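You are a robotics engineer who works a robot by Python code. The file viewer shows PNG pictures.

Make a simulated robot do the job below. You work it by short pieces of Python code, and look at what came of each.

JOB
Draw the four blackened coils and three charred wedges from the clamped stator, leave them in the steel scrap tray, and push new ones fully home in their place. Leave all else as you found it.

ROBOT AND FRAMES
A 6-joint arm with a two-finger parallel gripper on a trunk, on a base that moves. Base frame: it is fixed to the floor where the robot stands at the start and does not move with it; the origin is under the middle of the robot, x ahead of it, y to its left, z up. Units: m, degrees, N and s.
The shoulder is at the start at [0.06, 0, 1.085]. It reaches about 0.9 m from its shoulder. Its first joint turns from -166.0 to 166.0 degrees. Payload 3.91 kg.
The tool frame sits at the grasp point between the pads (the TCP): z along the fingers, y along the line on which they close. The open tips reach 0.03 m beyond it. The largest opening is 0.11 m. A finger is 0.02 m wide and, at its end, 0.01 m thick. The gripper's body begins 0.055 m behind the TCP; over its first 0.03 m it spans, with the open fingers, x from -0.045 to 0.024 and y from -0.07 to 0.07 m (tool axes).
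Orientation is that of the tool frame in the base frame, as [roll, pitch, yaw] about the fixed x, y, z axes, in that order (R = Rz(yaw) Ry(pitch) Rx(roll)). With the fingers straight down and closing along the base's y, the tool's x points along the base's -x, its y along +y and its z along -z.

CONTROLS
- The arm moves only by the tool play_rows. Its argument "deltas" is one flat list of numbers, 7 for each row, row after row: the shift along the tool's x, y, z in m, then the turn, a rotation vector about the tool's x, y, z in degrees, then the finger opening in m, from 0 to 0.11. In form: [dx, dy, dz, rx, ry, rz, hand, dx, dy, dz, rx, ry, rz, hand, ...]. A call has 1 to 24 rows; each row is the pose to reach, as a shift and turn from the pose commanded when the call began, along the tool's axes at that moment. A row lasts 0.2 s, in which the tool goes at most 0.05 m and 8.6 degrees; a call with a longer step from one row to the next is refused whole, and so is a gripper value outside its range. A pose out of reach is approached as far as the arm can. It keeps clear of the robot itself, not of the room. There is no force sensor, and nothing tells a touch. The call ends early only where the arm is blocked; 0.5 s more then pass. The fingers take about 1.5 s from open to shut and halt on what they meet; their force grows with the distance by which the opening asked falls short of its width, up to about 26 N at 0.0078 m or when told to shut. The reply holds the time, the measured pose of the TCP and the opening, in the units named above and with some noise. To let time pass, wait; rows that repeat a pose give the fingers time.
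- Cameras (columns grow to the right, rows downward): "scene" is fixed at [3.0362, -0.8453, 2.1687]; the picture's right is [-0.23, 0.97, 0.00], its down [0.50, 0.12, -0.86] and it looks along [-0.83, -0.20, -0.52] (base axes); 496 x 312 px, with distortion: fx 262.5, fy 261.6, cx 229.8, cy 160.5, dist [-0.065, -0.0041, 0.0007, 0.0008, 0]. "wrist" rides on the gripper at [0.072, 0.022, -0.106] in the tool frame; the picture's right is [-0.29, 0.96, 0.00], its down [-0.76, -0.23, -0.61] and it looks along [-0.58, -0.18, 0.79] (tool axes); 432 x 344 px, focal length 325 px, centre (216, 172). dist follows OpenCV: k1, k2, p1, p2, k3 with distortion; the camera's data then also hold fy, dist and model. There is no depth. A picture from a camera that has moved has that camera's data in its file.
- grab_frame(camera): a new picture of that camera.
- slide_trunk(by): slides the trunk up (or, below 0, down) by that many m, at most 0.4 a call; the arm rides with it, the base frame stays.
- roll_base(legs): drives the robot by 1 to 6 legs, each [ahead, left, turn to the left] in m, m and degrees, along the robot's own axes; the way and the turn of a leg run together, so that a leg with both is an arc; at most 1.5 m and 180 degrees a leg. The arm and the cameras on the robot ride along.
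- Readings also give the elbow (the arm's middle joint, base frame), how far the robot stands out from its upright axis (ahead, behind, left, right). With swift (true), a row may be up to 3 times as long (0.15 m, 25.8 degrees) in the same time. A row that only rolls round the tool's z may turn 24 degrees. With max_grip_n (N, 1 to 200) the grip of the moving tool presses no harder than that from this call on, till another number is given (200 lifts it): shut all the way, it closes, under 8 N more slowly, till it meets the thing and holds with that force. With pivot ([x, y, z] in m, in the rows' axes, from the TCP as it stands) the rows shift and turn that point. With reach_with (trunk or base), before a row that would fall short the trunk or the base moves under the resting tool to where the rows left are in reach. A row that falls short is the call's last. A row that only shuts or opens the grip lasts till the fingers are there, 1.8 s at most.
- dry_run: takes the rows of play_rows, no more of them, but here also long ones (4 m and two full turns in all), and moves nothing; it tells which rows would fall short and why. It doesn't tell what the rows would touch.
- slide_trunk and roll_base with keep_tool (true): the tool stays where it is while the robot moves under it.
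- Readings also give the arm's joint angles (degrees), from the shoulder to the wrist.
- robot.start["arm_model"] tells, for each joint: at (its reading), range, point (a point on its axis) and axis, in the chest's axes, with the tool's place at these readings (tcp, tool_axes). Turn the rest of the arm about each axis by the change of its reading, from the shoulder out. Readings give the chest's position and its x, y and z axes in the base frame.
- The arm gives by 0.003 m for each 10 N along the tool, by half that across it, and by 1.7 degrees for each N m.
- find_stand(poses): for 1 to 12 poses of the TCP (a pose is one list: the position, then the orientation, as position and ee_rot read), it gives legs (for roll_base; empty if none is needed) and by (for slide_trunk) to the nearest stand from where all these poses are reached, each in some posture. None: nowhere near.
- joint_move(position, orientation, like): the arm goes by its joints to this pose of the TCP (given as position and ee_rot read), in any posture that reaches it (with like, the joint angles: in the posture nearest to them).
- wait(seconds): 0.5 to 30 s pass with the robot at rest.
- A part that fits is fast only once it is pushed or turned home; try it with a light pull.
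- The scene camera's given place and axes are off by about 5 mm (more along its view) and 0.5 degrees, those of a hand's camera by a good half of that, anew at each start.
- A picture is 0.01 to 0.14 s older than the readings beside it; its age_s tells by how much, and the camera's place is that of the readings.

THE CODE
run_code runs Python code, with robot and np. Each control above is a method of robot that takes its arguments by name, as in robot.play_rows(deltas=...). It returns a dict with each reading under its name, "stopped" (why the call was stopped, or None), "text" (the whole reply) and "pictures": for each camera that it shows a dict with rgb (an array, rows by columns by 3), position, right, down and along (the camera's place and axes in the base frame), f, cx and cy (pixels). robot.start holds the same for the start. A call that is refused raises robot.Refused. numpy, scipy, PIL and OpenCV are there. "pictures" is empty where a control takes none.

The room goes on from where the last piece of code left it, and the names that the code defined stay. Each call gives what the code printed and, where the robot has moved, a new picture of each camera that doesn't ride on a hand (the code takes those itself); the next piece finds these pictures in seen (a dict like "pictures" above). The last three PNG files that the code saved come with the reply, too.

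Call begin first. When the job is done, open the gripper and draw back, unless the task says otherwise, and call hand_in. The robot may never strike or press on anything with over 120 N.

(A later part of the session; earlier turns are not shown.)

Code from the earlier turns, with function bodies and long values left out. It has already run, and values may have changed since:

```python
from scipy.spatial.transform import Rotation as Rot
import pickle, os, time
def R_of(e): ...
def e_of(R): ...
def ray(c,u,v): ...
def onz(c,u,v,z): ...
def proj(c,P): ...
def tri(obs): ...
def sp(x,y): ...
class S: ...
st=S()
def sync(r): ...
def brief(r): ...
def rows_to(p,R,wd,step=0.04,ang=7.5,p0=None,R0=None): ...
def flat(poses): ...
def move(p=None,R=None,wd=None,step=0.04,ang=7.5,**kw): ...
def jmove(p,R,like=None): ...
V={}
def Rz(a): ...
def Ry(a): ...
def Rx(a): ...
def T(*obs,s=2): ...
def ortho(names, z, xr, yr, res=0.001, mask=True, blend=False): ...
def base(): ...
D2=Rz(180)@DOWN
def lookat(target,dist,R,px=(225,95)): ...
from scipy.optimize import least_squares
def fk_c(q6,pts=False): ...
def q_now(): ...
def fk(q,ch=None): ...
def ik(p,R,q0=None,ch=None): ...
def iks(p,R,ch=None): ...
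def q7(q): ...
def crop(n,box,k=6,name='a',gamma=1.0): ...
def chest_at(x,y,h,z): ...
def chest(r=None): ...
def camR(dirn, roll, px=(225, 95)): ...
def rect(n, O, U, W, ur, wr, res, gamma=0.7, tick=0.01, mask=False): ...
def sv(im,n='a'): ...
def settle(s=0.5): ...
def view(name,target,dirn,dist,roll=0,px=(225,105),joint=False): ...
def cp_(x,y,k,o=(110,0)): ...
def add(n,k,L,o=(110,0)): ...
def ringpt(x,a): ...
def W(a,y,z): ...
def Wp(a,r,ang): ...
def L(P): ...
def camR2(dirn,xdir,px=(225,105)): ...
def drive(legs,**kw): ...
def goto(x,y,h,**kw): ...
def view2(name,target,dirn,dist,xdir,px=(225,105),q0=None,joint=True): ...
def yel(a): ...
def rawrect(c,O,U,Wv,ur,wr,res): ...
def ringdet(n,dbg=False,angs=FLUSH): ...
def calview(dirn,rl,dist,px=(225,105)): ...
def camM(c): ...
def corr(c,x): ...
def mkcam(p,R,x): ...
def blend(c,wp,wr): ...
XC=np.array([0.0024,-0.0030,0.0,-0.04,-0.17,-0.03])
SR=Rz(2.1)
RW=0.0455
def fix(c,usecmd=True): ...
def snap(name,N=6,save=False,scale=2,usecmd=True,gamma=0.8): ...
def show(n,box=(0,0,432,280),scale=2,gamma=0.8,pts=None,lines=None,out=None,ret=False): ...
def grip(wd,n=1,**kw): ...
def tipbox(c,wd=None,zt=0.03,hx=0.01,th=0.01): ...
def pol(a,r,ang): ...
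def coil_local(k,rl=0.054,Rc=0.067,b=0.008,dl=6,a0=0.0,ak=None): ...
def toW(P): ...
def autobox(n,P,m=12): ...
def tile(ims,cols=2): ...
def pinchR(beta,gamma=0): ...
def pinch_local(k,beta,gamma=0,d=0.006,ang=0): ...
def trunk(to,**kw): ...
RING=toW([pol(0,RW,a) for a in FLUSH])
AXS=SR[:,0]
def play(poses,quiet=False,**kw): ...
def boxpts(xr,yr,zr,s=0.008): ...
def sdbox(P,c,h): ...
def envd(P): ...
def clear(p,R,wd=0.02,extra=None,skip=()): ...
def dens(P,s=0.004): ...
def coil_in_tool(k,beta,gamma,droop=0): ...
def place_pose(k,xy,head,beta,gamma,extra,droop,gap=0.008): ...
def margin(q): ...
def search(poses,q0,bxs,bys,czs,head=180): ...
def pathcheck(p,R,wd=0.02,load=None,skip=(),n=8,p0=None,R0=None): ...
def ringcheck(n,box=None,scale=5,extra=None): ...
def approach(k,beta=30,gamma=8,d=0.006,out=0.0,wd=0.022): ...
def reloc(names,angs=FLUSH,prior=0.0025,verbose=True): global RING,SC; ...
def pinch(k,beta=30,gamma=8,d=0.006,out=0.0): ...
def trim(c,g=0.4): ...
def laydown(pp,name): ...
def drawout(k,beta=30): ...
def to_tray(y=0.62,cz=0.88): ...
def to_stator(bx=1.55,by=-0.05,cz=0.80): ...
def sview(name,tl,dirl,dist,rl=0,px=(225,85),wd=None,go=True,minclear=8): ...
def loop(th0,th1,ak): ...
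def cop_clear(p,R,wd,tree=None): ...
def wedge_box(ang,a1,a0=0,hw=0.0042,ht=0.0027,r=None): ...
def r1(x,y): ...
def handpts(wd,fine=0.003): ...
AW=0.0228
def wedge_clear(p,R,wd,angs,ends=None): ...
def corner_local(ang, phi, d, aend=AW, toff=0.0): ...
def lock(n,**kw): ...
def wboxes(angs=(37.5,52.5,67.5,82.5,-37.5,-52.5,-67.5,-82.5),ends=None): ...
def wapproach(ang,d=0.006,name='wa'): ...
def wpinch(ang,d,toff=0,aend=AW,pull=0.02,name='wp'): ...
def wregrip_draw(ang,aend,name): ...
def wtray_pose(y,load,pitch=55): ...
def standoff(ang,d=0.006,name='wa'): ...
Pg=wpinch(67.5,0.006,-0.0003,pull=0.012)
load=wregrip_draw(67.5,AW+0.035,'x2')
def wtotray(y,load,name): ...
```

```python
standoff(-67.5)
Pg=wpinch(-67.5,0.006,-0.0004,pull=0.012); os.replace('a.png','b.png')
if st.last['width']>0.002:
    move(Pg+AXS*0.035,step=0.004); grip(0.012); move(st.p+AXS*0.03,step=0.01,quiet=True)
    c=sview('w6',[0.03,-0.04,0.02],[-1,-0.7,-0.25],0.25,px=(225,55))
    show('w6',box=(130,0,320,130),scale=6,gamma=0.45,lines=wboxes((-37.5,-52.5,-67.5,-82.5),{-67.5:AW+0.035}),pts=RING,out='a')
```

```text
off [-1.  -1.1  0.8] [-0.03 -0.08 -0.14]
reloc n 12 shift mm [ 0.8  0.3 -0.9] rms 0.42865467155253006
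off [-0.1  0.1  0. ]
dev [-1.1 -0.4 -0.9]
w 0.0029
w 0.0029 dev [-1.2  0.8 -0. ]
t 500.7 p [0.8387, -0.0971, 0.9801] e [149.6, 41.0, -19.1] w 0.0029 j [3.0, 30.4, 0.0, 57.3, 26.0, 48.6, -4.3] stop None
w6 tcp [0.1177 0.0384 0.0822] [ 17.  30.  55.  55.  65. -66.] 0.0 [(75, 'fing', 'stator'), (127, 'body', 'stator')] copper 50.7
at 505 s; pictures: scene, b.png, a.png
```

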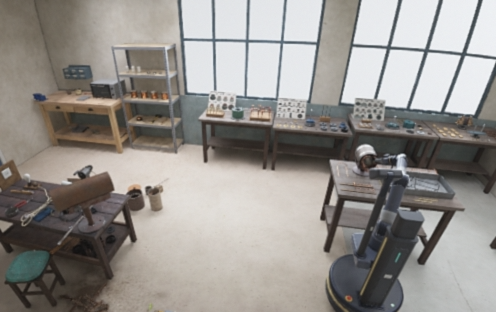

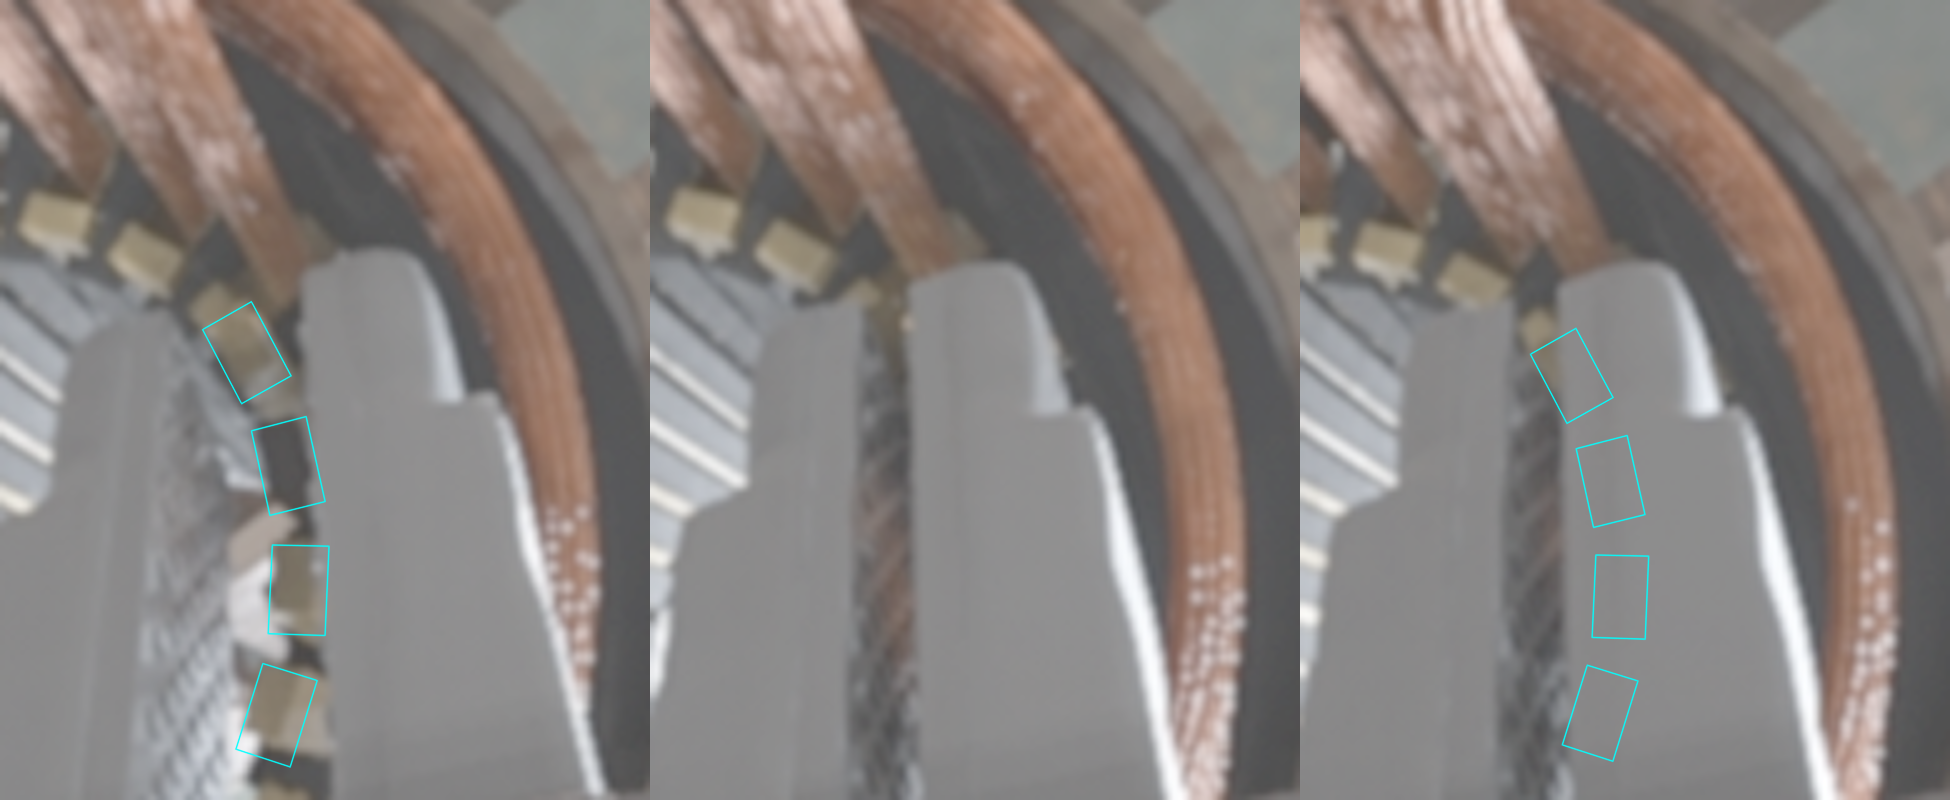

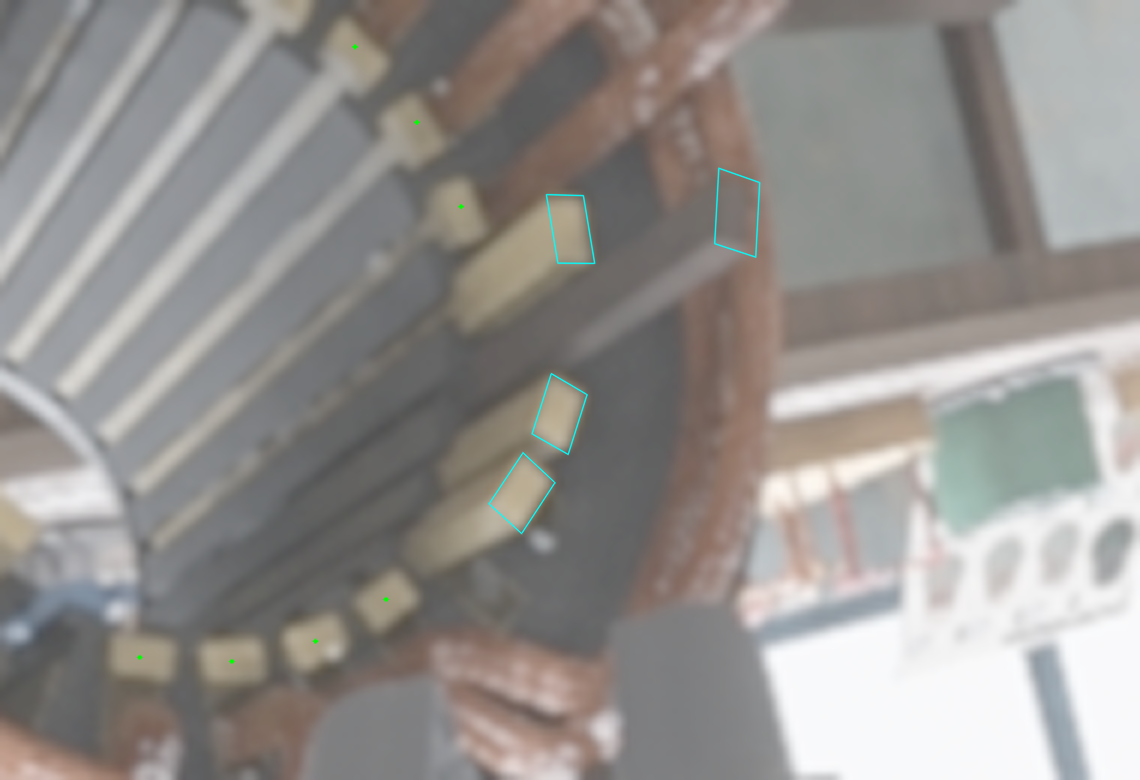

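```python
load=wregrip_draw(-67.5,AW+0.035,'x3')
move(st.p+AXS*0.015+[0,0,0.03],quiet=True)
wtotray(0.17,load,'x3t')
move([1.0,-0.05,1.04],Ry(55)@D2,wd=0.11,quiet=True); settle(); trim(snap('tmp',N=1),0.7)
c=sview('w7',[0.015,0,0.015],[-1,0,-0.05],0.195); lock('w7')
sv(rect('w7',W(-0.002,0,0),SR[:,1],SR[:,2],(-0.075,0.075),(-0.02,0.07),0.0001,gamma=0.4,tick=0.005))
```

```text
reloc n 14 shift mm [-0.6 -0.1 -0. ] rms 0.6235247858256804
cop 4.3
w 0.0031
w 0.0031
w 0.0031
(37, 'load', 'head')
t 525.4 p [0.9195, 0.1707, 0.8479] e [180.0, 34.8, 0.0] w 0.0031 j [27.9, 33.5, 0.0, 69.8, 21.5, 47.2, -37.6] stop None
w 0.0031
w7 tcp [0.0825 0.0112 0.0458] [  3.  25.  70.  26.  22. -26.] 0.0 [(38, 'fing', 'stator'), (95, 'fing', 'stand')] copper 13.7
reloc n 11 shift mm [-0.1  1.4 -1.1] rms 0.780861450597685
at 536 s; pictures: scene, b.png, a.png
```

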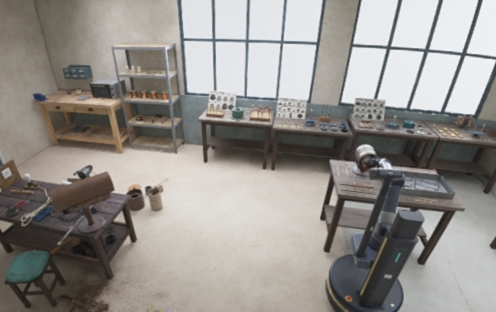

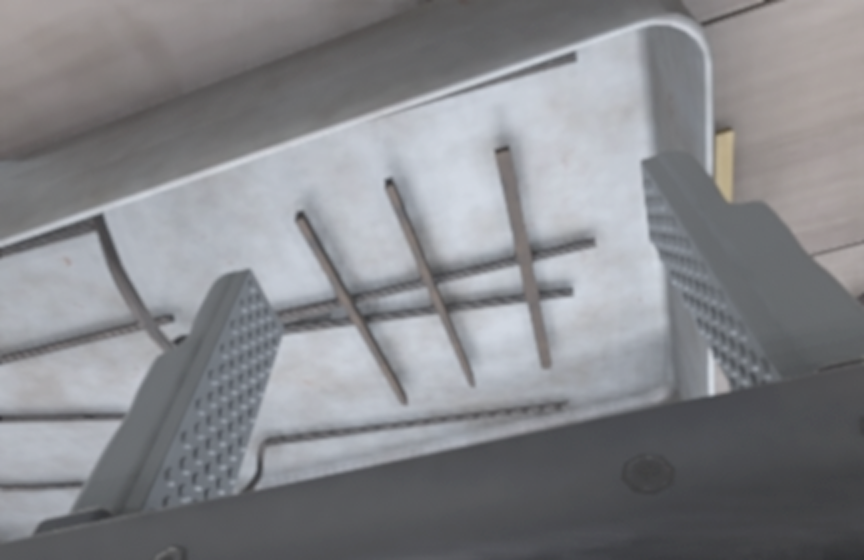

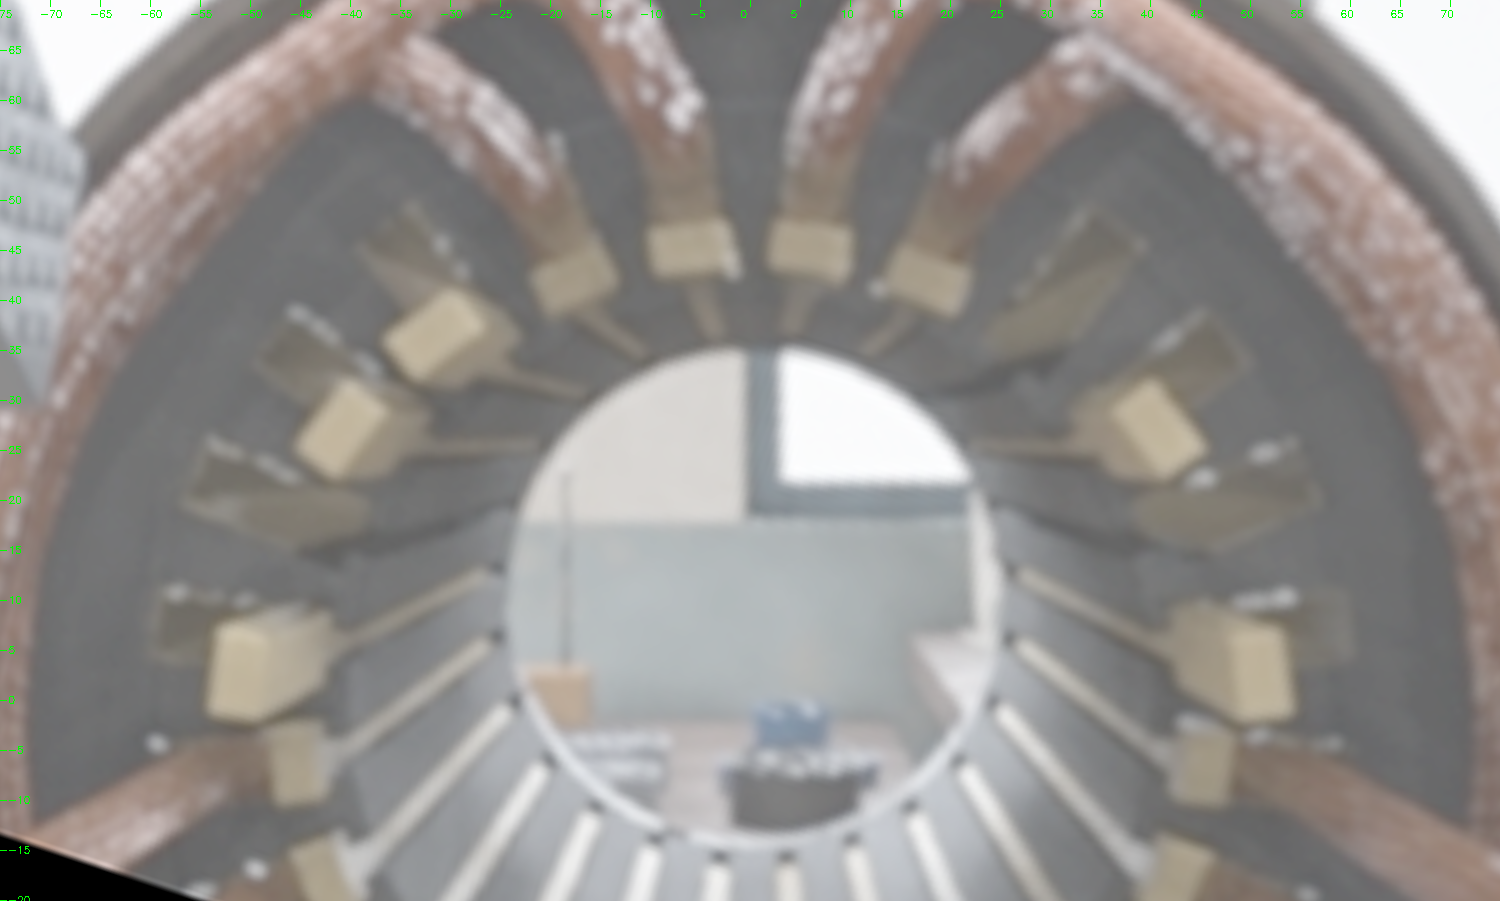

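```python
move(st.p+AXS*0.08+[0,0,0.03],quiet=True)
move([1.0,0.04,0.98],Ry(20)@D2,quiet=True); trunk(0.95,keep_tool=True); goto(1.47,-0.02,180)
view2('n1',[0.83,0.06,0.78],[-0.35,0,-1],0.27,[1,0,0],px=(225,110),joint=False); trim(V['n1'])
view2('n2',[0.84,0.06,0.78],[-0.75,0.1,-1],0.27,[1,0,0],px=(225,110),joint=False); trim(V['n2'])
view2('n3',[1.04,0.04,0.78],[-0.3,0,-1],0.27,[1,0,0],px=(225,110),joint=False); trim(V['n3'])
a=ortho(['n1'],0.7845,(0.70,0.92),(0.02,0.11),res=0.00025); b=ortho(['n2'],0.7845,(0.70,0.92),(0.02,0.11),res=0.00025); c=ortho(['n3'],0.780,(0.90,1.12),(-0.08,0.14),res=0.00025)
sv(tile([np.hstack([a,b]),c]))
```

```text
chest [1.5379, -0.0565, 0.9493]
t 542.4 p [0.9996, 0.0386, 0.9773] e [179.9, 20.1, 0.4] w 0.1101 j [14.2, 21.8, 0.0, 85.5, 6.7, 53.4, -16.9] stop None
base [1.4721, -0.0253, -179.9] None
t 543.7 p [0.9299, 0.0679, 0.98] e [179.9, 20.1, -0.2] w 0.1101 j [14.2, 21.8, 0.0, 85.4, 6.7, 53.5, -16.9] stop None
t 545.6 p [0.8613, 0.0687, 0.9206] e [173.5, -6.7, -0.1] w 0.1101 j [12.6, 49.7, 0.0, 50.1, 5.3, 88.2, -12.6] stop None
t 547.2 p [0.9108, 0.0561, 0.9054] e [179.2, 10.8, 1.4] w 0.1101 j [11.7, 33.2, 0.0, 80.9, 4.6, 55.6, -15.2] stop None
t 549.0 p [1.0642, 0.0488, 0.9201] e [173.1, -9.1, 0.1] w 0.1101 j [16.1, 21.4, 0.0, 95.5, 4.7, 74.0, -17.3] stop None
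at 549 s; pictures: scene, a.png
```

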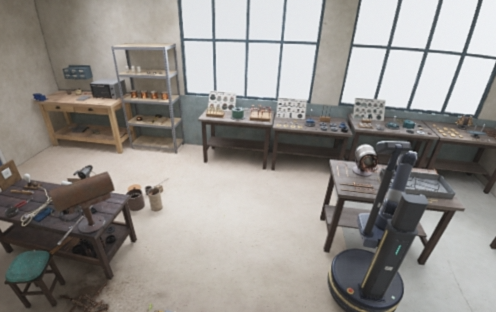

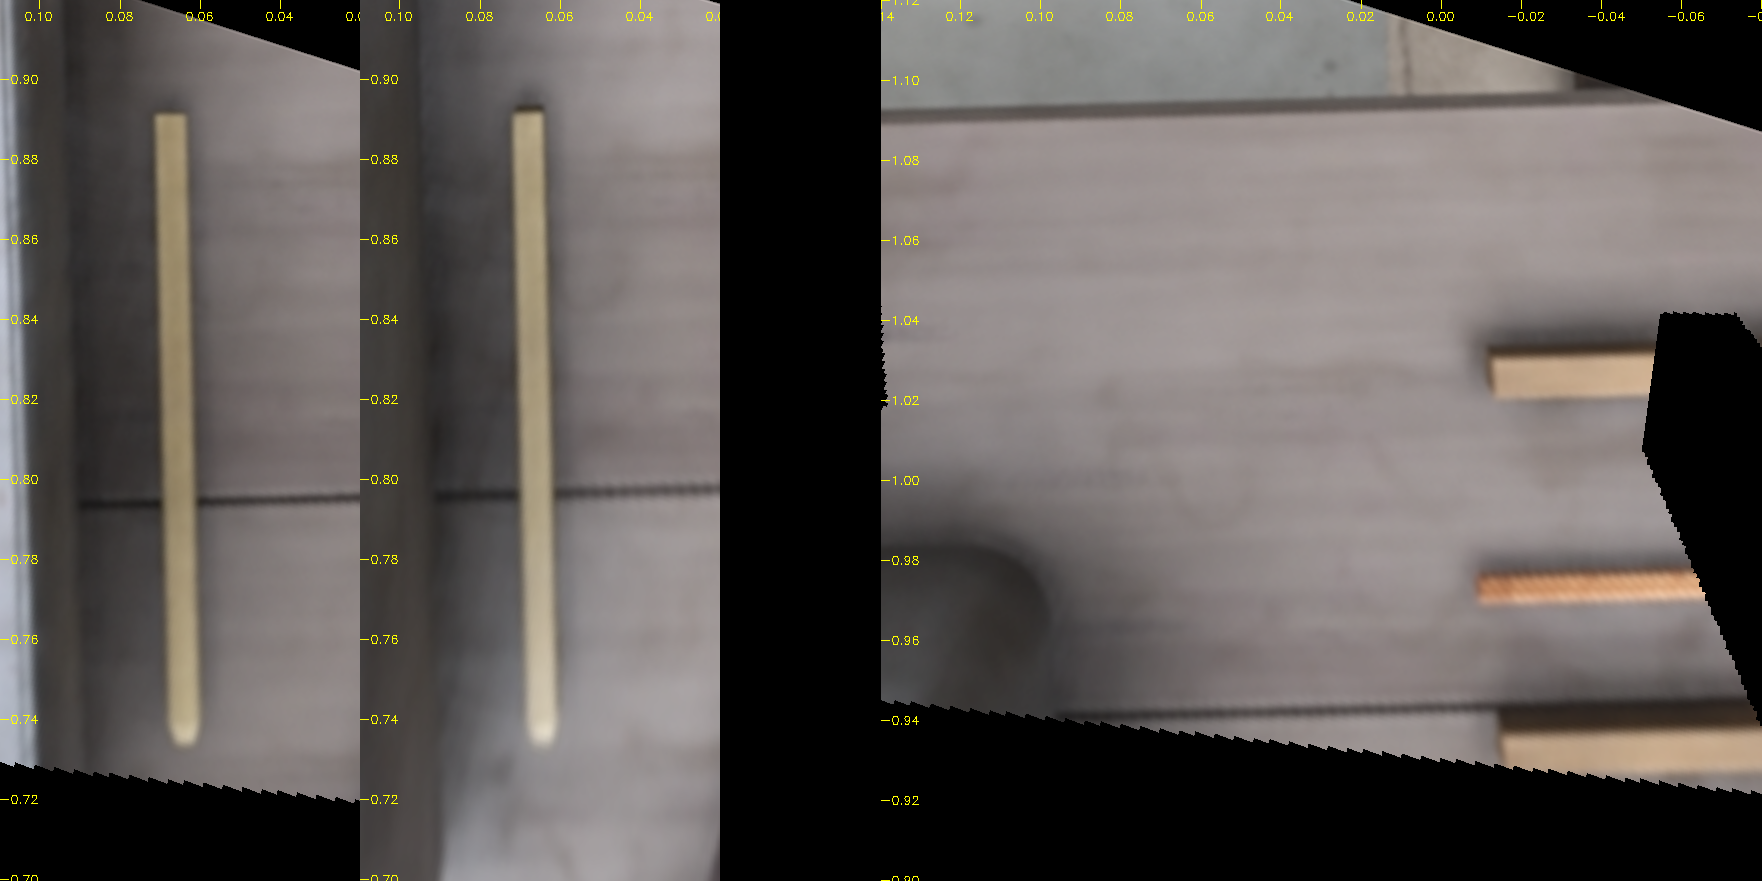

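```python
ZT=0.779
def top_pose(xy,head,pitch=0,tilt=0,gap=0.0005):
    # wedge nose points along heading 'head'; camera at the rear; lowest fingertip corner 'gap' above the table
    R=Rz(head-180)@Rx(tilt)@Ry(pitch)@D2
    p=np.r_[xy,0]-R[:,2]*0.03; P=np.array([[sx*0.01,sy*0.005,0.03] for sx in (1,-1) for sy in (1,-1)])@R.T
    p[2]=ZT+gap-P[:,2].min(); return p,R
for pitch,tilt in ((0,0),(8,0),(8,3),(12,3)):
    p,R=top_pose((0.883,0.066),181.3,pitch,tilt); print(pitch,tilt,clear(p,R,0.014,skip=('table','head')),cop_clear(p,R,0.014),np.round(ik(p,R)[0]))
def inl_R(alpha): return Ry(90-alpha)@D2
R=Rz(1.7)@inl_R(6); pe=np.array([1.127+0.005,0.04,0.7845])
p2,R2=corner_local(67.5,6,0.025,0.16); p3,R3=corner_local(-67.5,6,0.025,0.16)
o=search([(pe,R),(pe+[0.03,0,0],R)],[0,60,120,0,-80,0],(1.58,1.62),(-0.1,0.04,0.2),(0.7,0.8,0.95,1.08))
for o_ in o[4:10]: print(o_)
```

```text
0 0 [(-1, 'fing', 'tray'), (13, 'body', 'tray'), (43, 'back', 'tray'), (46, 'cam', 'tray')] 0.2 [ 10.  50.  69.  -0.  61. -11.]
8 0 [(-2, 'fing', 'tray'), (10, 'body', 'tray'), (36, 'back', 'tray'), (36, 'cam', 'tray')] 8.5 [ 10.  46.  77.   2.  49. -13.]
8 3 [(1, 'fing', 'tray'), (11, 'body', 'tray'), (37, 'back', 'tray'), (39, 'cam', 'tray')] 8.3 [ 9. 46. 78. -2. 48. -9.]
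12 3 [(1, 'fing', 'tray'), (9, 'body', 'tray'), (33, 'back', 'tray'), (34, 'cam', 'tray')] 16.7 [  9.  44.  81.  -1.  42. -10.]
(np.float64(26.6), 1.62, 0.2, 0.95, [array([-35.,  63., 118.,  33., -85.,   1.]), array([-39.,  64., 122.,  37., -88.,   3.])])
(np.float64(25.5), 1.62, -0.1, 0.95, [array([ 32.,  63., 119., -34., -86.,  -1.]), array([ 36.,  64., 123., -38., -89.,  -4.])])
(np.float64(23.4), 1.62, 0.2, 0.8, [array([-35.,  32., 124.,  37., -64., -14.]), array([-39.,  30., 129.,  40., -67., -14.])])
(np.float64(22.5), 1.58, 0.2, 0.95, [array([-40.,  64., 123.,  38., -90.,   4.]), array([-45.,  65., 126.,  43., -92.,   8.])])
(np.float64(22.1), 1.62, -0.1, 0.8, [array([ 32.,  31., 126., -38., -65.,  14.]), array([ 36.,  29., 130., -41., -68.,  14.])])
(np.float64(21.7), 1.62, 0.2, 0.7, [array([-35.,  13., 121.,  47., -48., -32.]), array([-39.,  10., 125.,  51., -50., -34.])])
(np.float64(21.4), 1.58, -0.1, 0.95, [array([ 38.,  64., 124., -39., -91.,  -5.]), array([ 43.,  66., 128., -44., -94.,  -9.])])
(np.float64(20.7), 1.62, -0.1, 0.7, [array([ 32.,  12., 122., -48., -48.,  33.]), array([ 36.,   9., 126., -52., -51.,  34.])])
(np.float64(19.6), 1.62, 0.2, 1.08, [array([-35.,  86., 103.,  33., -92.,   5.]), array([-39.,  88., 107.,  37., -95.,   9.])])
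(np.float64(18.7), 1.62, -0.1, 1.08, [array([ 32.,  87., 104., -34., -93.,  -6.]), array([ 36.,  88., 108., -38., -96., -10.])])
at 549 s; pictures: none, as the robot has not moved
```

```python
p,R=top_pose((0.881,0.0662),181.3,11,6,gap=0.0003); print(clear(p,R,0.015,skip=('table','head')),cop_clear(p,R,0.015))
move(p+[0.06,0,0.12],R,wd=0.015,quiet=True); move(p+[0.0,-0.002,0.09],R,quiet=True); settle(); trim(snap('tmp',N=1),0.6)
move(p+[0,-0.001,0.018],R,step=0.015); settle(); c=snap('pk'); trim(c,0.6)
def wline(P0,P1,z=0.7835,hw=0.0038):
    P0=np.r_[P0,z];P1=np.r_[P1,z]; n=np.cross([0,0,1],P1-P0); n*=hw/np.linalg.norm(n); return np.array([P0+n,P0-n,P1-n,P1+n,P0+n])
show('pk',box=(130,0,340,220),scale=4,lines=[wline((0.8915,0.0675),(0.7335,0.064))]+tipbox(c),out='a')
```

```text
[(3, 'fing', 'tray'), (12, 'body', 'tray'), (36, 'back', 'tray'), (39, 'cam', 'tray')] 12.6
t 553.6 p [0.887, 0.0627, 0.8271] e [-174.0, 10.9, 2.5] w 0.0153 j [9.0, 42.7, 0.0, 80.9, -4.7, 44.7, -7.7] stop None
at 554 s; pictures: scene, a.png
```

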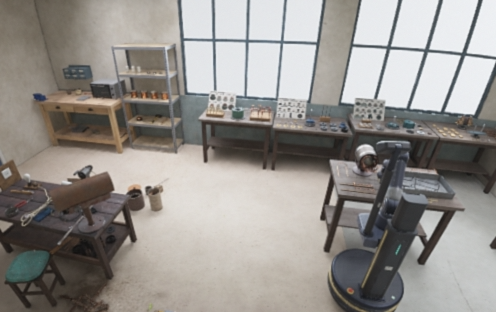

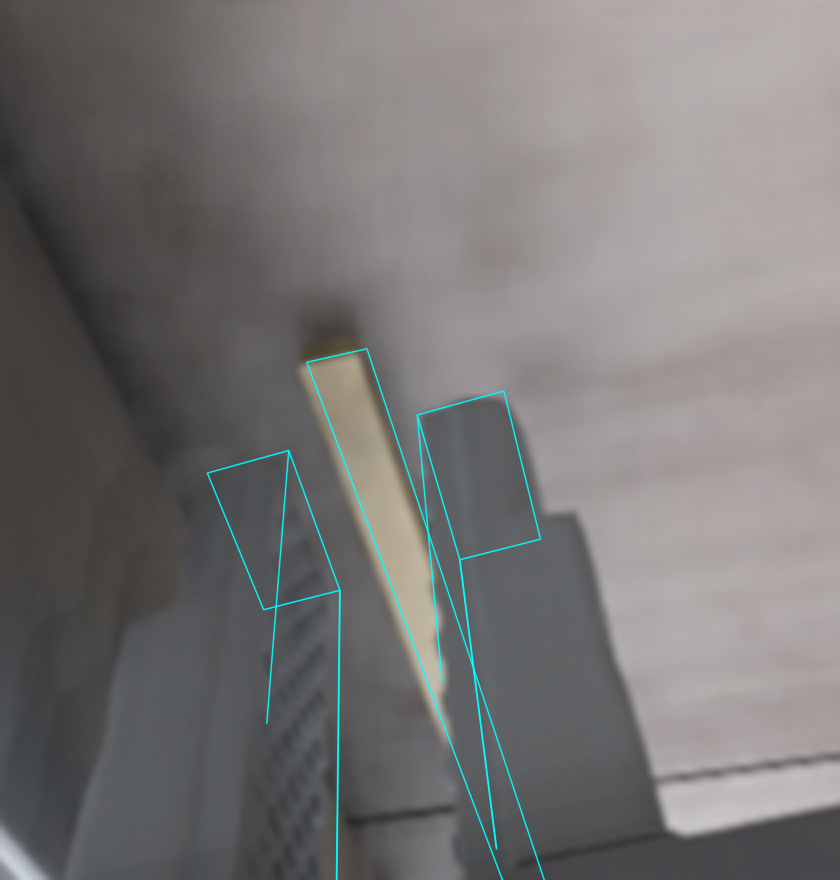

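```python
p=p+[0,0.001,0]
move(p,R,step=0.005); r=settle(); print((np.array(r['position'])-st.p)*1e3); snap('pk1'); grip(0.0); r=settle(); print(r['width']); snap('pk2')
move(p+[0.0,-0.002,0.02],step=0.007,quiet=True); r=settle(); print(r['width']); snap('pk3')
sv(tile([show(n,box=(170,50,300,210),scale=4,ret=True,gamma=0.6) for n in ('pk1','pk2','pk3')],3))
```

```text
t 555.1 p [0.8863, 0.0637, 0.8124] e [-174.1, 11.0, 2.5] w 0.0152 j [9.3, 44.1, 0.0, 81.4, -4.7, 42.6, -7.8] stop None
[-0.4926 -0.4524  1.3922]
0.0061
0.0061
at 558 s; pictures: scene, a.png
```

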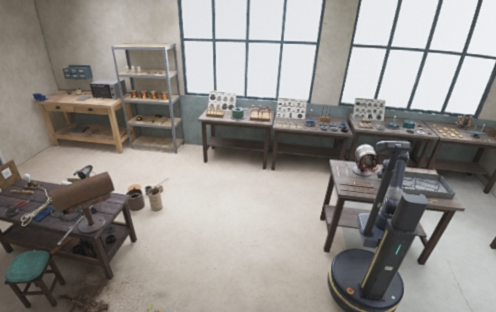

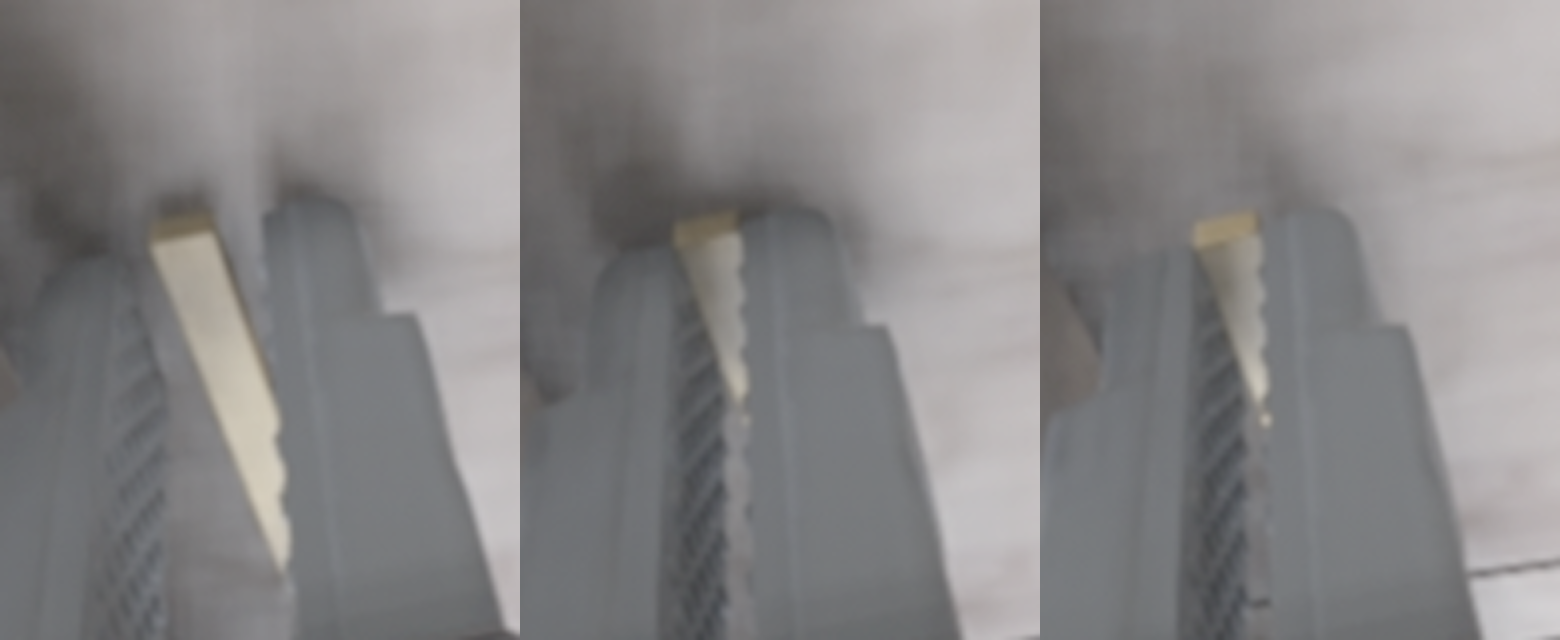

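```python
move(st.p+[0.04,-0.008,0.01],step=0.02,quiet=True)
XE=1.0915
def edge_place(xc,pitch):
    # xc: distance of the fingertip centre from the square end
    p,R=top_pose((XE+0.036-xc,0.04),181.7,pitch,0,gap=0.0010)
    move(p+[0,0,0.025],R,step=0.03,quiet=True); settle(); trim(snap('tmp',N=1),0.6)
    move(p,R,step=0.005); r=settle(); snap('e1'); grip(0.02); settle(); snap('e2')
    move(p+[0,0,0.04],step=0.015,quiet=True)
    view2('e3',[1.06,0.04,0.78],[-0.45,0,-1],0.27,[1,0,0],px=(225,70),joint=False); trim(V['e3'])
    sv(tile([show(n,box=(170,30,300,250),scale=4,ret=True,gamma=0.6) for n in ('e1','e2')]+[ortho(['e3'],0.7835,(0.94,1.16),(-0.02,0.1),res=0.00025)],3))
edge_place(0.0105,11)
```

```text
t 563.1 p [1.1226, 0.0394, 0.8123] e [-179.9, 11.0, 1.6] w 0.0061 j [16.8, 18.7, 0.0, 126.0, 9.2, 25.2, -26.3] stop None
t 567.3 p [1.0889, 0.0526, 0.9278] e [175.6, 4.6, 0.0] w 0.0202 j [18.7, 10.4, 0.0, 107.2, 7.0, 59.7, -22.3] stop None
at 568 s; pictures: scene, a.png
```

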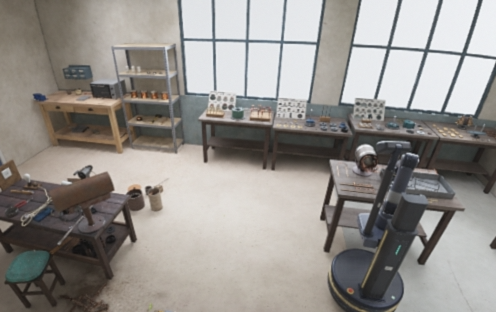

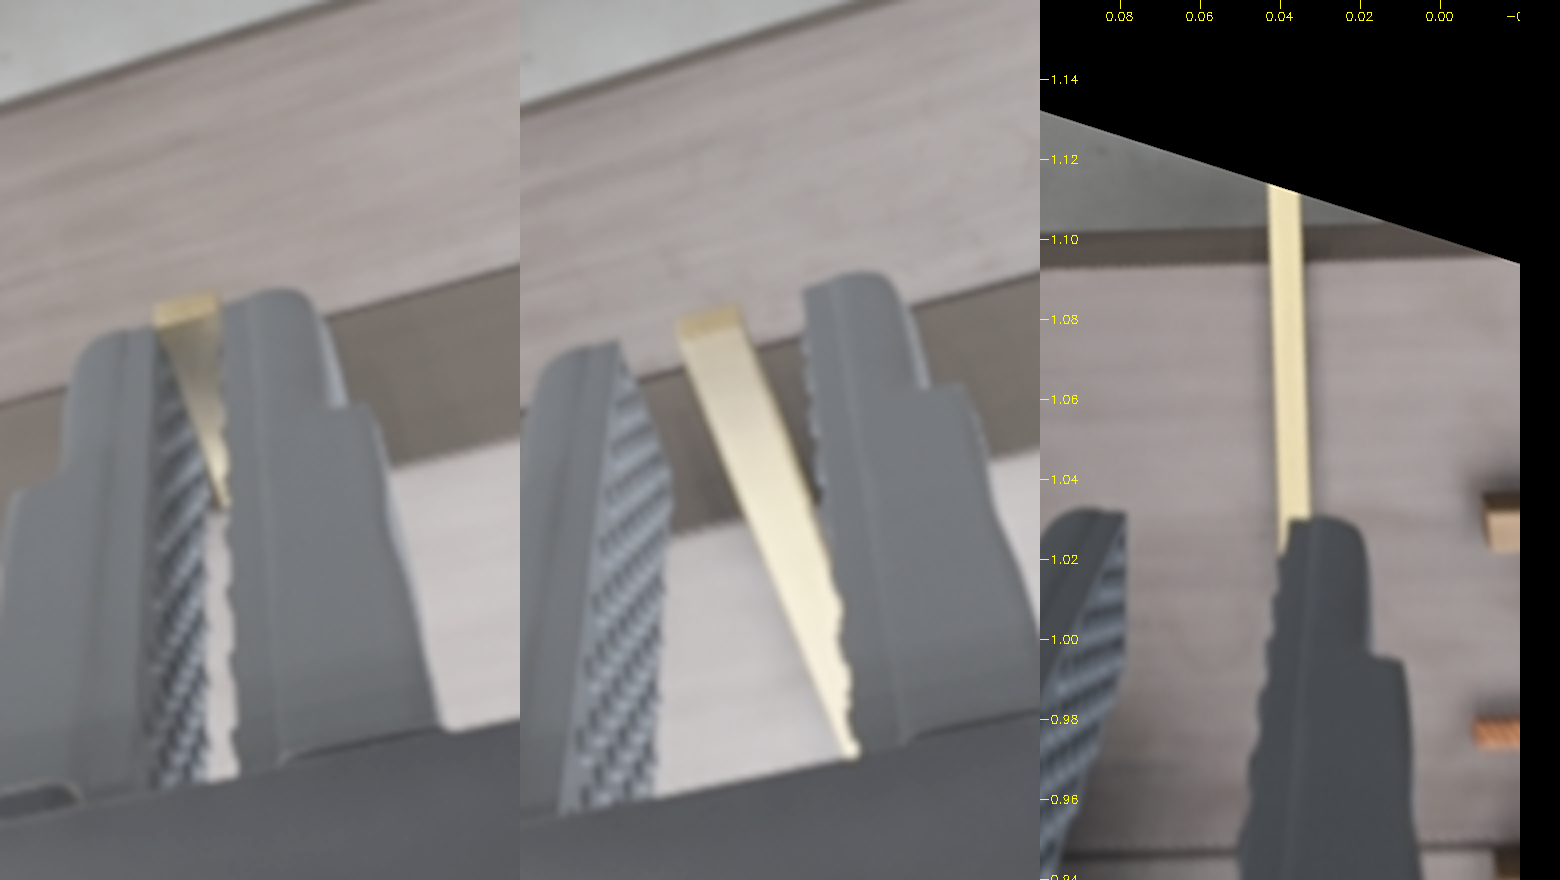

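```python
move([1.03,0.0,1.02],Ry(20)@D2,quiet=True)
goto(1.60,-0.11,180)
RE=Rz(1.7)@inl_R(6)
def edge_pose(xend=1.127,y=0.0392,depth=0.024):
    g=np.array([xend-depth/2,y-0.0003,ZT+0.0023]); return g-RE[:,2]*(0.03-depth/2)
pe=edge_pose(); hi=np.array([1.12,0.03,1.0])
q,e=ik(hi,RE,[30,20,120,-40,-50,10]); print(np.round(q),e)
r=jmove(hi,RE,q7(q))
ps=rows_to(pe+[0.05,0,0.08],RE,0.03)+rows_to(pe+[0.045,0,0],RE,0.03,p0=pe+[0.05,0,0.08],R0=RE)
print(robot.dry_run(deltas=flat(ps))['text'])
```

```text
base [1.5966, -0.111, 180.2] None
t 570.4 p [1.1564, -0.0831, 1.0197] e [179.8, 20.1, -0.2] w 0.0202 j [6.9, 3.0, 0.0, 99.9, 3.6, 57.2, -8.0] stop None
[ 34.  17. 125. -45. -55.  26.] 5.0027457228328935e-14
t 573.5 p [1.1196, 0.0292, 0.9989] e [-179.9, 83.8, 1.8] w 0.0202 j [35.9, 17.8, 0.0, 125.0, -47.3, -55.7, 27.1] stop None
every row is in reach
at 573 s; pictures: scene
```

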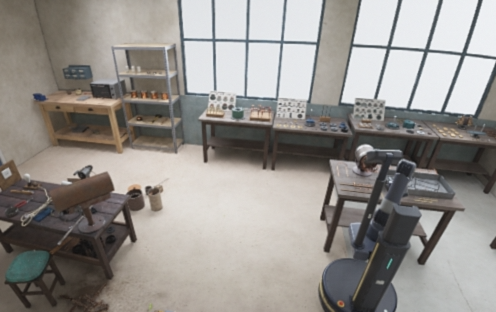

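```python
move(pe+[0.05,0,0.08],RE,wd=0.03,quiet=True); settle(); trim(snap('tmp',N=1),0.6)
move(pe+[0.04,0.001,0],RE,step=0.02); settle(); c=snap('ea'); trim(c,0.5)
def wbox3(P0,P1,hw=0.0038,ht=0.0022):
    P0=np.array(P0);P1=np.array(P1); n=np.cross([0,0,1],P1-P0); n*=hw/np.linalg.norm(n); u=np.array([0,0,ht])
    return [np.array([P0+n+u,P0-n+u,P0-n-u,P0+n-u,P0+n+u]),np.array([P1+n-u,P0+n-u]),np.array([P1-n-u,P0-n-u])]
show('ea',box=(150,0,330,200),scale=5,gamma=0.6,lines=wbox3((1.127,0.0392,ZT+0.0022),(1.0915,0.0382,ZT+0.0022))+tipbox(c),out='a')
```

```text
t 576.5 p [1.1722, 0.0413, 0.7823] e [-178.6, 84.1, 3.2] w 0.03 j [45.6, 65.6, 0.0, 124.9, -47.1, -91.2, -7.3] stop None
at 577 s; pictures: scene, a.png
```

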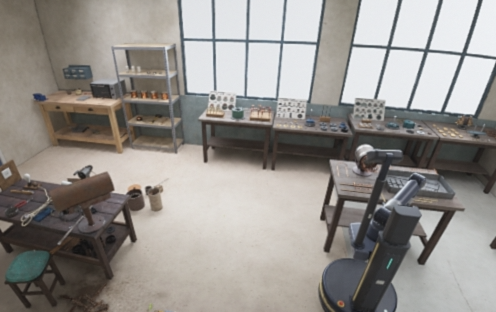

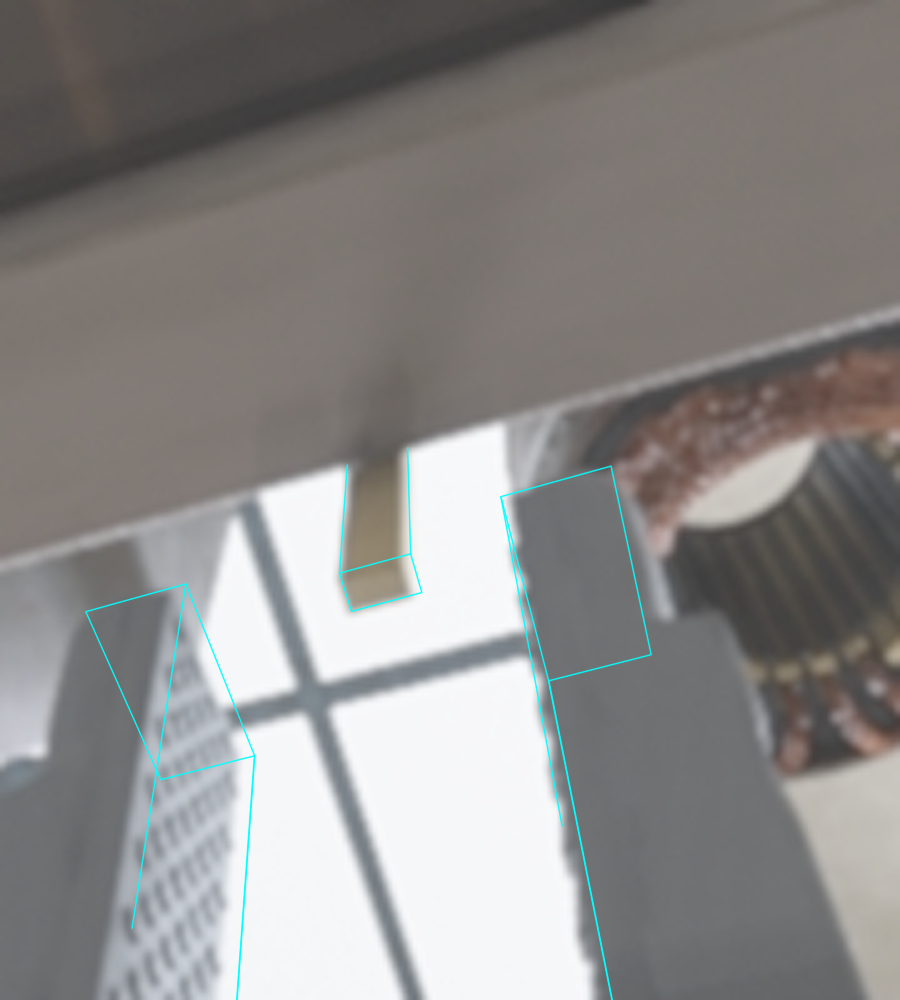

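```python
def edge_grab(pe):
    move(pe,RE,wd=0.02,step=0.008,quiet=True); settle(); grip(0.0); r=settle(); print('w',r['width'])
    move(pe+[0.0,0,0.02],step=0.007,quiet=True); move(pe+[0.02,0,0.10],step=0.02,quiet=True); move([1.08,-0.01,1.0],step=0.03); settle(); c=snap('h1'); trim(c,0.6)
    p0=RE.T@(np.array([1.127,0.0392,ZT+0.0023])-pe); dirw=RE.T@(Rz(1.7)@[-1,0,0]); ln=np.array([p0+dirw*t for t in (0,0.158)])
    print(ln); show('h1',box=(170,0,300,160),scale=6,lines=[ln@c['R'].T+c['P']],out='a'); return ln
ln=edge_grab(pe+[0,0.0003,0])
```

```text
w 0.0062
t 584.4 p [1.0802, -0.0105, 1.0027] e [177.1, 83.7, -1.3] w 0.0062 j [24.3, 18.8, 0.0, 122.2, -34.9, -49.8, 22.1] stop None
[[ 0.0013  0.0004  0.0061]
 [-0.0153  0.0004  0.1632]]
at 585 s; pictures: scene, a.png
```

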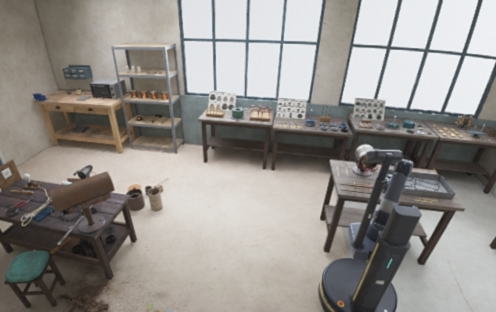

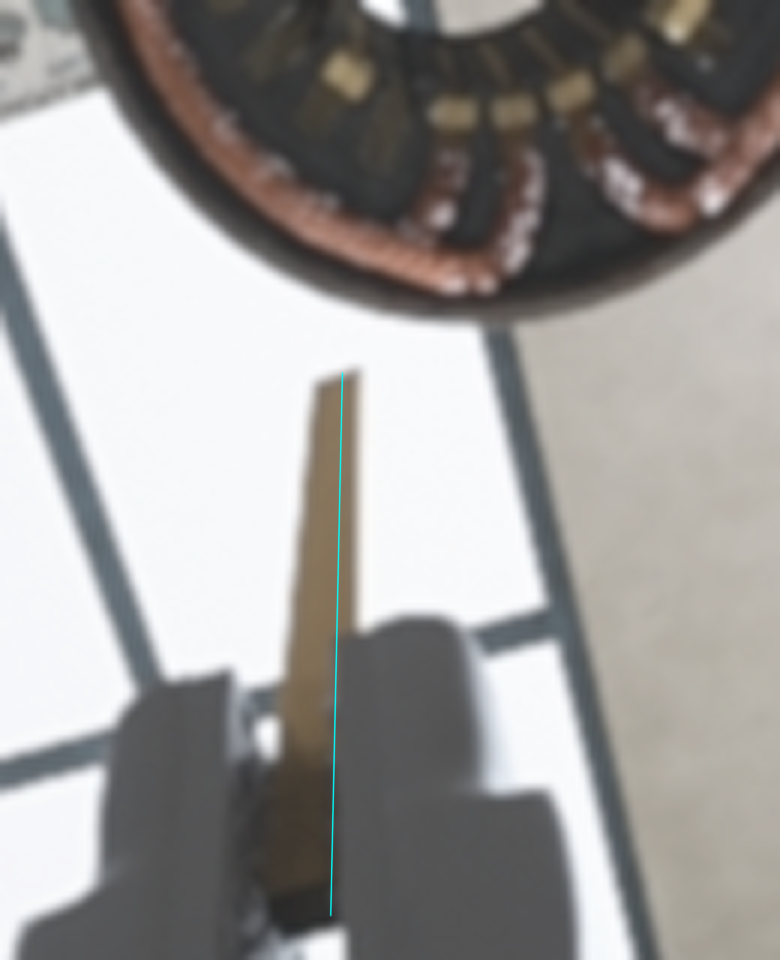

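```python
TOOLCAM=mkcam(np.zeros(3),np.eye(3),XC)
def wedge_inhand(px,ln):
    p0=ln[0].copy(); p0[1]=0
    def pt(x):
        u=np.array([x[0],x[1],1.]); u/=np.linalg.norm(u); g=p0+u*0; n=np.cross([0,1,0],u); return p0+u*0.152+n*0.0022,u
    s=least_squares(lambda x:proj(TOOLCAM,pt(x)[0])[0]-px,[-0.1,0],x_scale=0.01); u=pt(s.x)[1]
    print('u',u,'tip',p0+u*0.158); return p0+u*0.158,u
WT,WU=wedge_inhand(cp_(338,378,6,(170,0)),ln)
def wins_local(ang,atip,dr=0,dt=0):
    n=np.cross([0,1,0],WU); n/=np.linalg.norm(n); Mt=np.stack([n,np.cross(WU,n),WU],1)
    er=pol(0,1,ang); Ms=np.stack([-er,np.cross([-1.,0,0],-er),[-1.,0,0]],1)
    R=Ms@Mt.T; return pol(atip,RW+dr,ang)+pol(0,dt,ang+90)-R@WT,R
def wedge_lines(c):
    n=np.cross([0,1,0],WU); y=np.cross(WU,n); b=WT-WU*0.006+n*0.0022
    return [np.array([b-WU*0.1+y*0.0038,b+y*0.0038,b-y*0.0038,b-WU*0.1-y*0.0038])@c['R'].T+c['P']]
def slot_lines(angs,a=-0.002):
    return [toW(np.array([[a,-0.0047,0.0425],[a,0.0047,0.0425],[a,0.0047,0.0488],[a,0.0035,0.0488],[a,0.0035,0.060],[a,-0.0035,0.060],[a,-0.0035,0.0488],[a,-0.0047,0.0488],[a,-0.0047,0.0425]])@Rx(-g).T) for g in angs]
for ang in (37.5,67.5,-67.5):
    for at in (0.09,0.0,-0.10):
        p,R=wins_local(ang,at); q,e=ik(toW(p),SR@R); print(ang,at,np.round(q),round(e,2),cop_clear(toW(p),SR@R,0.016))
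ang=37.5
p,R=wins_local(ang,0.10); move(toW(p),SR@R,quiet=True); settle(); trim(snap('tmp',N=1),0.7)
p,R=wins_local(ang,0.035); move(toW(p),SR@R,step=0.015); settle(); c=snap('i1',N=10); lock('i1')
show('i1',box=(160,0,340,130),scale=6,gamma=0.5,pts=RING,lines=wedge_lines(c)+slot_lines([ang]),out='a')
```

```text
u [-0.1142  0.0002  0.9935] tip [-0.0168  0.      0.163 ]
37.5 0.09 [ 18.  29. 111. -33. -49.  58.] 0.0 143.2
37.5 0.0 [ 14.  38.  94. -31. -41.  60.] 0.0 61.7
37.5 -0.1 [ 11.  49.  73. -34. -31.  66.] 0.0 8.0
67.5 0.09 [ 22.  34. 110. -36. -57.  88.] 0.0 136.4
67.5 0.0 [ 17.  42.  93. -34. -49.  91.] 0.0 48.8
67.5 -0.1 [ 14.  53.  72. -37. -38.  97.] 0.0 0.0
-67.5 0.09 [ -0.  32. 116.   5. -55. -70.] 0.0 136.4
-67.5 0.0 [ -0.  40.  98.   6. -46. -72.] 0.0 48.8
-67.5 -0.1 [ -1.  51.  76.   8. -35. -74.] 0.0 0.0
t 588.8 p [0.9536, -0.0249, 0.9875] e [98.5, 52.1, -77.3] w 0.0062 j [16.7, 34.6, 0.0, 101.2, -32.8, -45.1, 60.5] stop None
reloc n 8 shift mm [-0.2 -0.5 -0.7] rms 0.6323549093309906
at 589 s; pictures: scene, a.png
```

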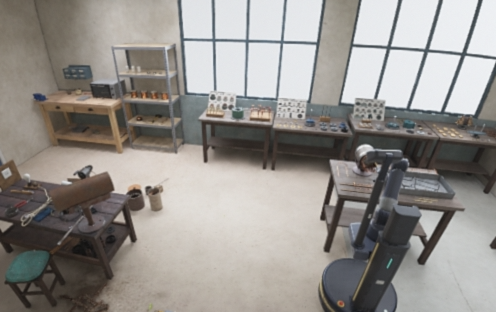

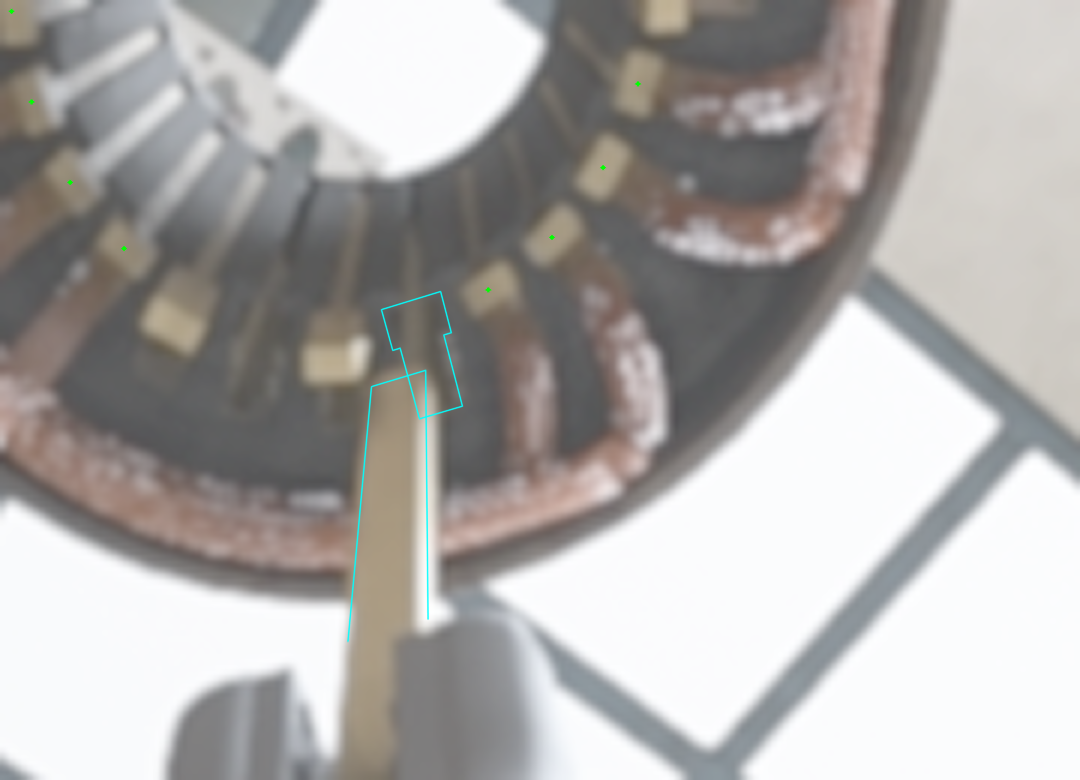

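```python
WT=WT+[0,-0.0005,0]; WU=WU+[0,-0.002,0]; WU/=np.linalg.norm(WU)
def wstep(ang,at,name,dr=0,dt=0,step=0.005,dolock=True,box=(185,15,275,105),scale=10):
    p,R=wins_local(ang,at,dr,dt); move(toW(p),SR@R,step=step,quiet=True); r=settle(); c=snap(name,N=10)
    print('dev',np.round((L(r['position'])-L(st.p))*1e3,1),np.round((L(c['kp'])-L(st.p))*1e3,1),'w',r['width'])
    if dolock: lock(name); p,R=wins_local(ang,at,dr,dt); print('tip',np.round((L(c['P']+c['R']@WT)@Rx(-ang)-[0,0,RW])*1e3,1))
    return np.hstack([show(name,box=box,scale=scale,gamma=0.5,ret=True),show(name,box=box,scale=scale,gamma=0.5,pts=RING,lines=wedge_lines(c)+slot_lines([ang]),ret=True)])
sv(wstep(ang,0.004,'i2'))
```

```text
dev [ 0.5  1.  -1.3] [ 0.5  0.4 -1.9] w 0.0062
reloc n 8 shift mm [-1.  -0.7 -1.2] rms 0.3195561005120128
tip [ 5.1  0.5 -0.7]
at 592 s; pictures: scene, a.png
```

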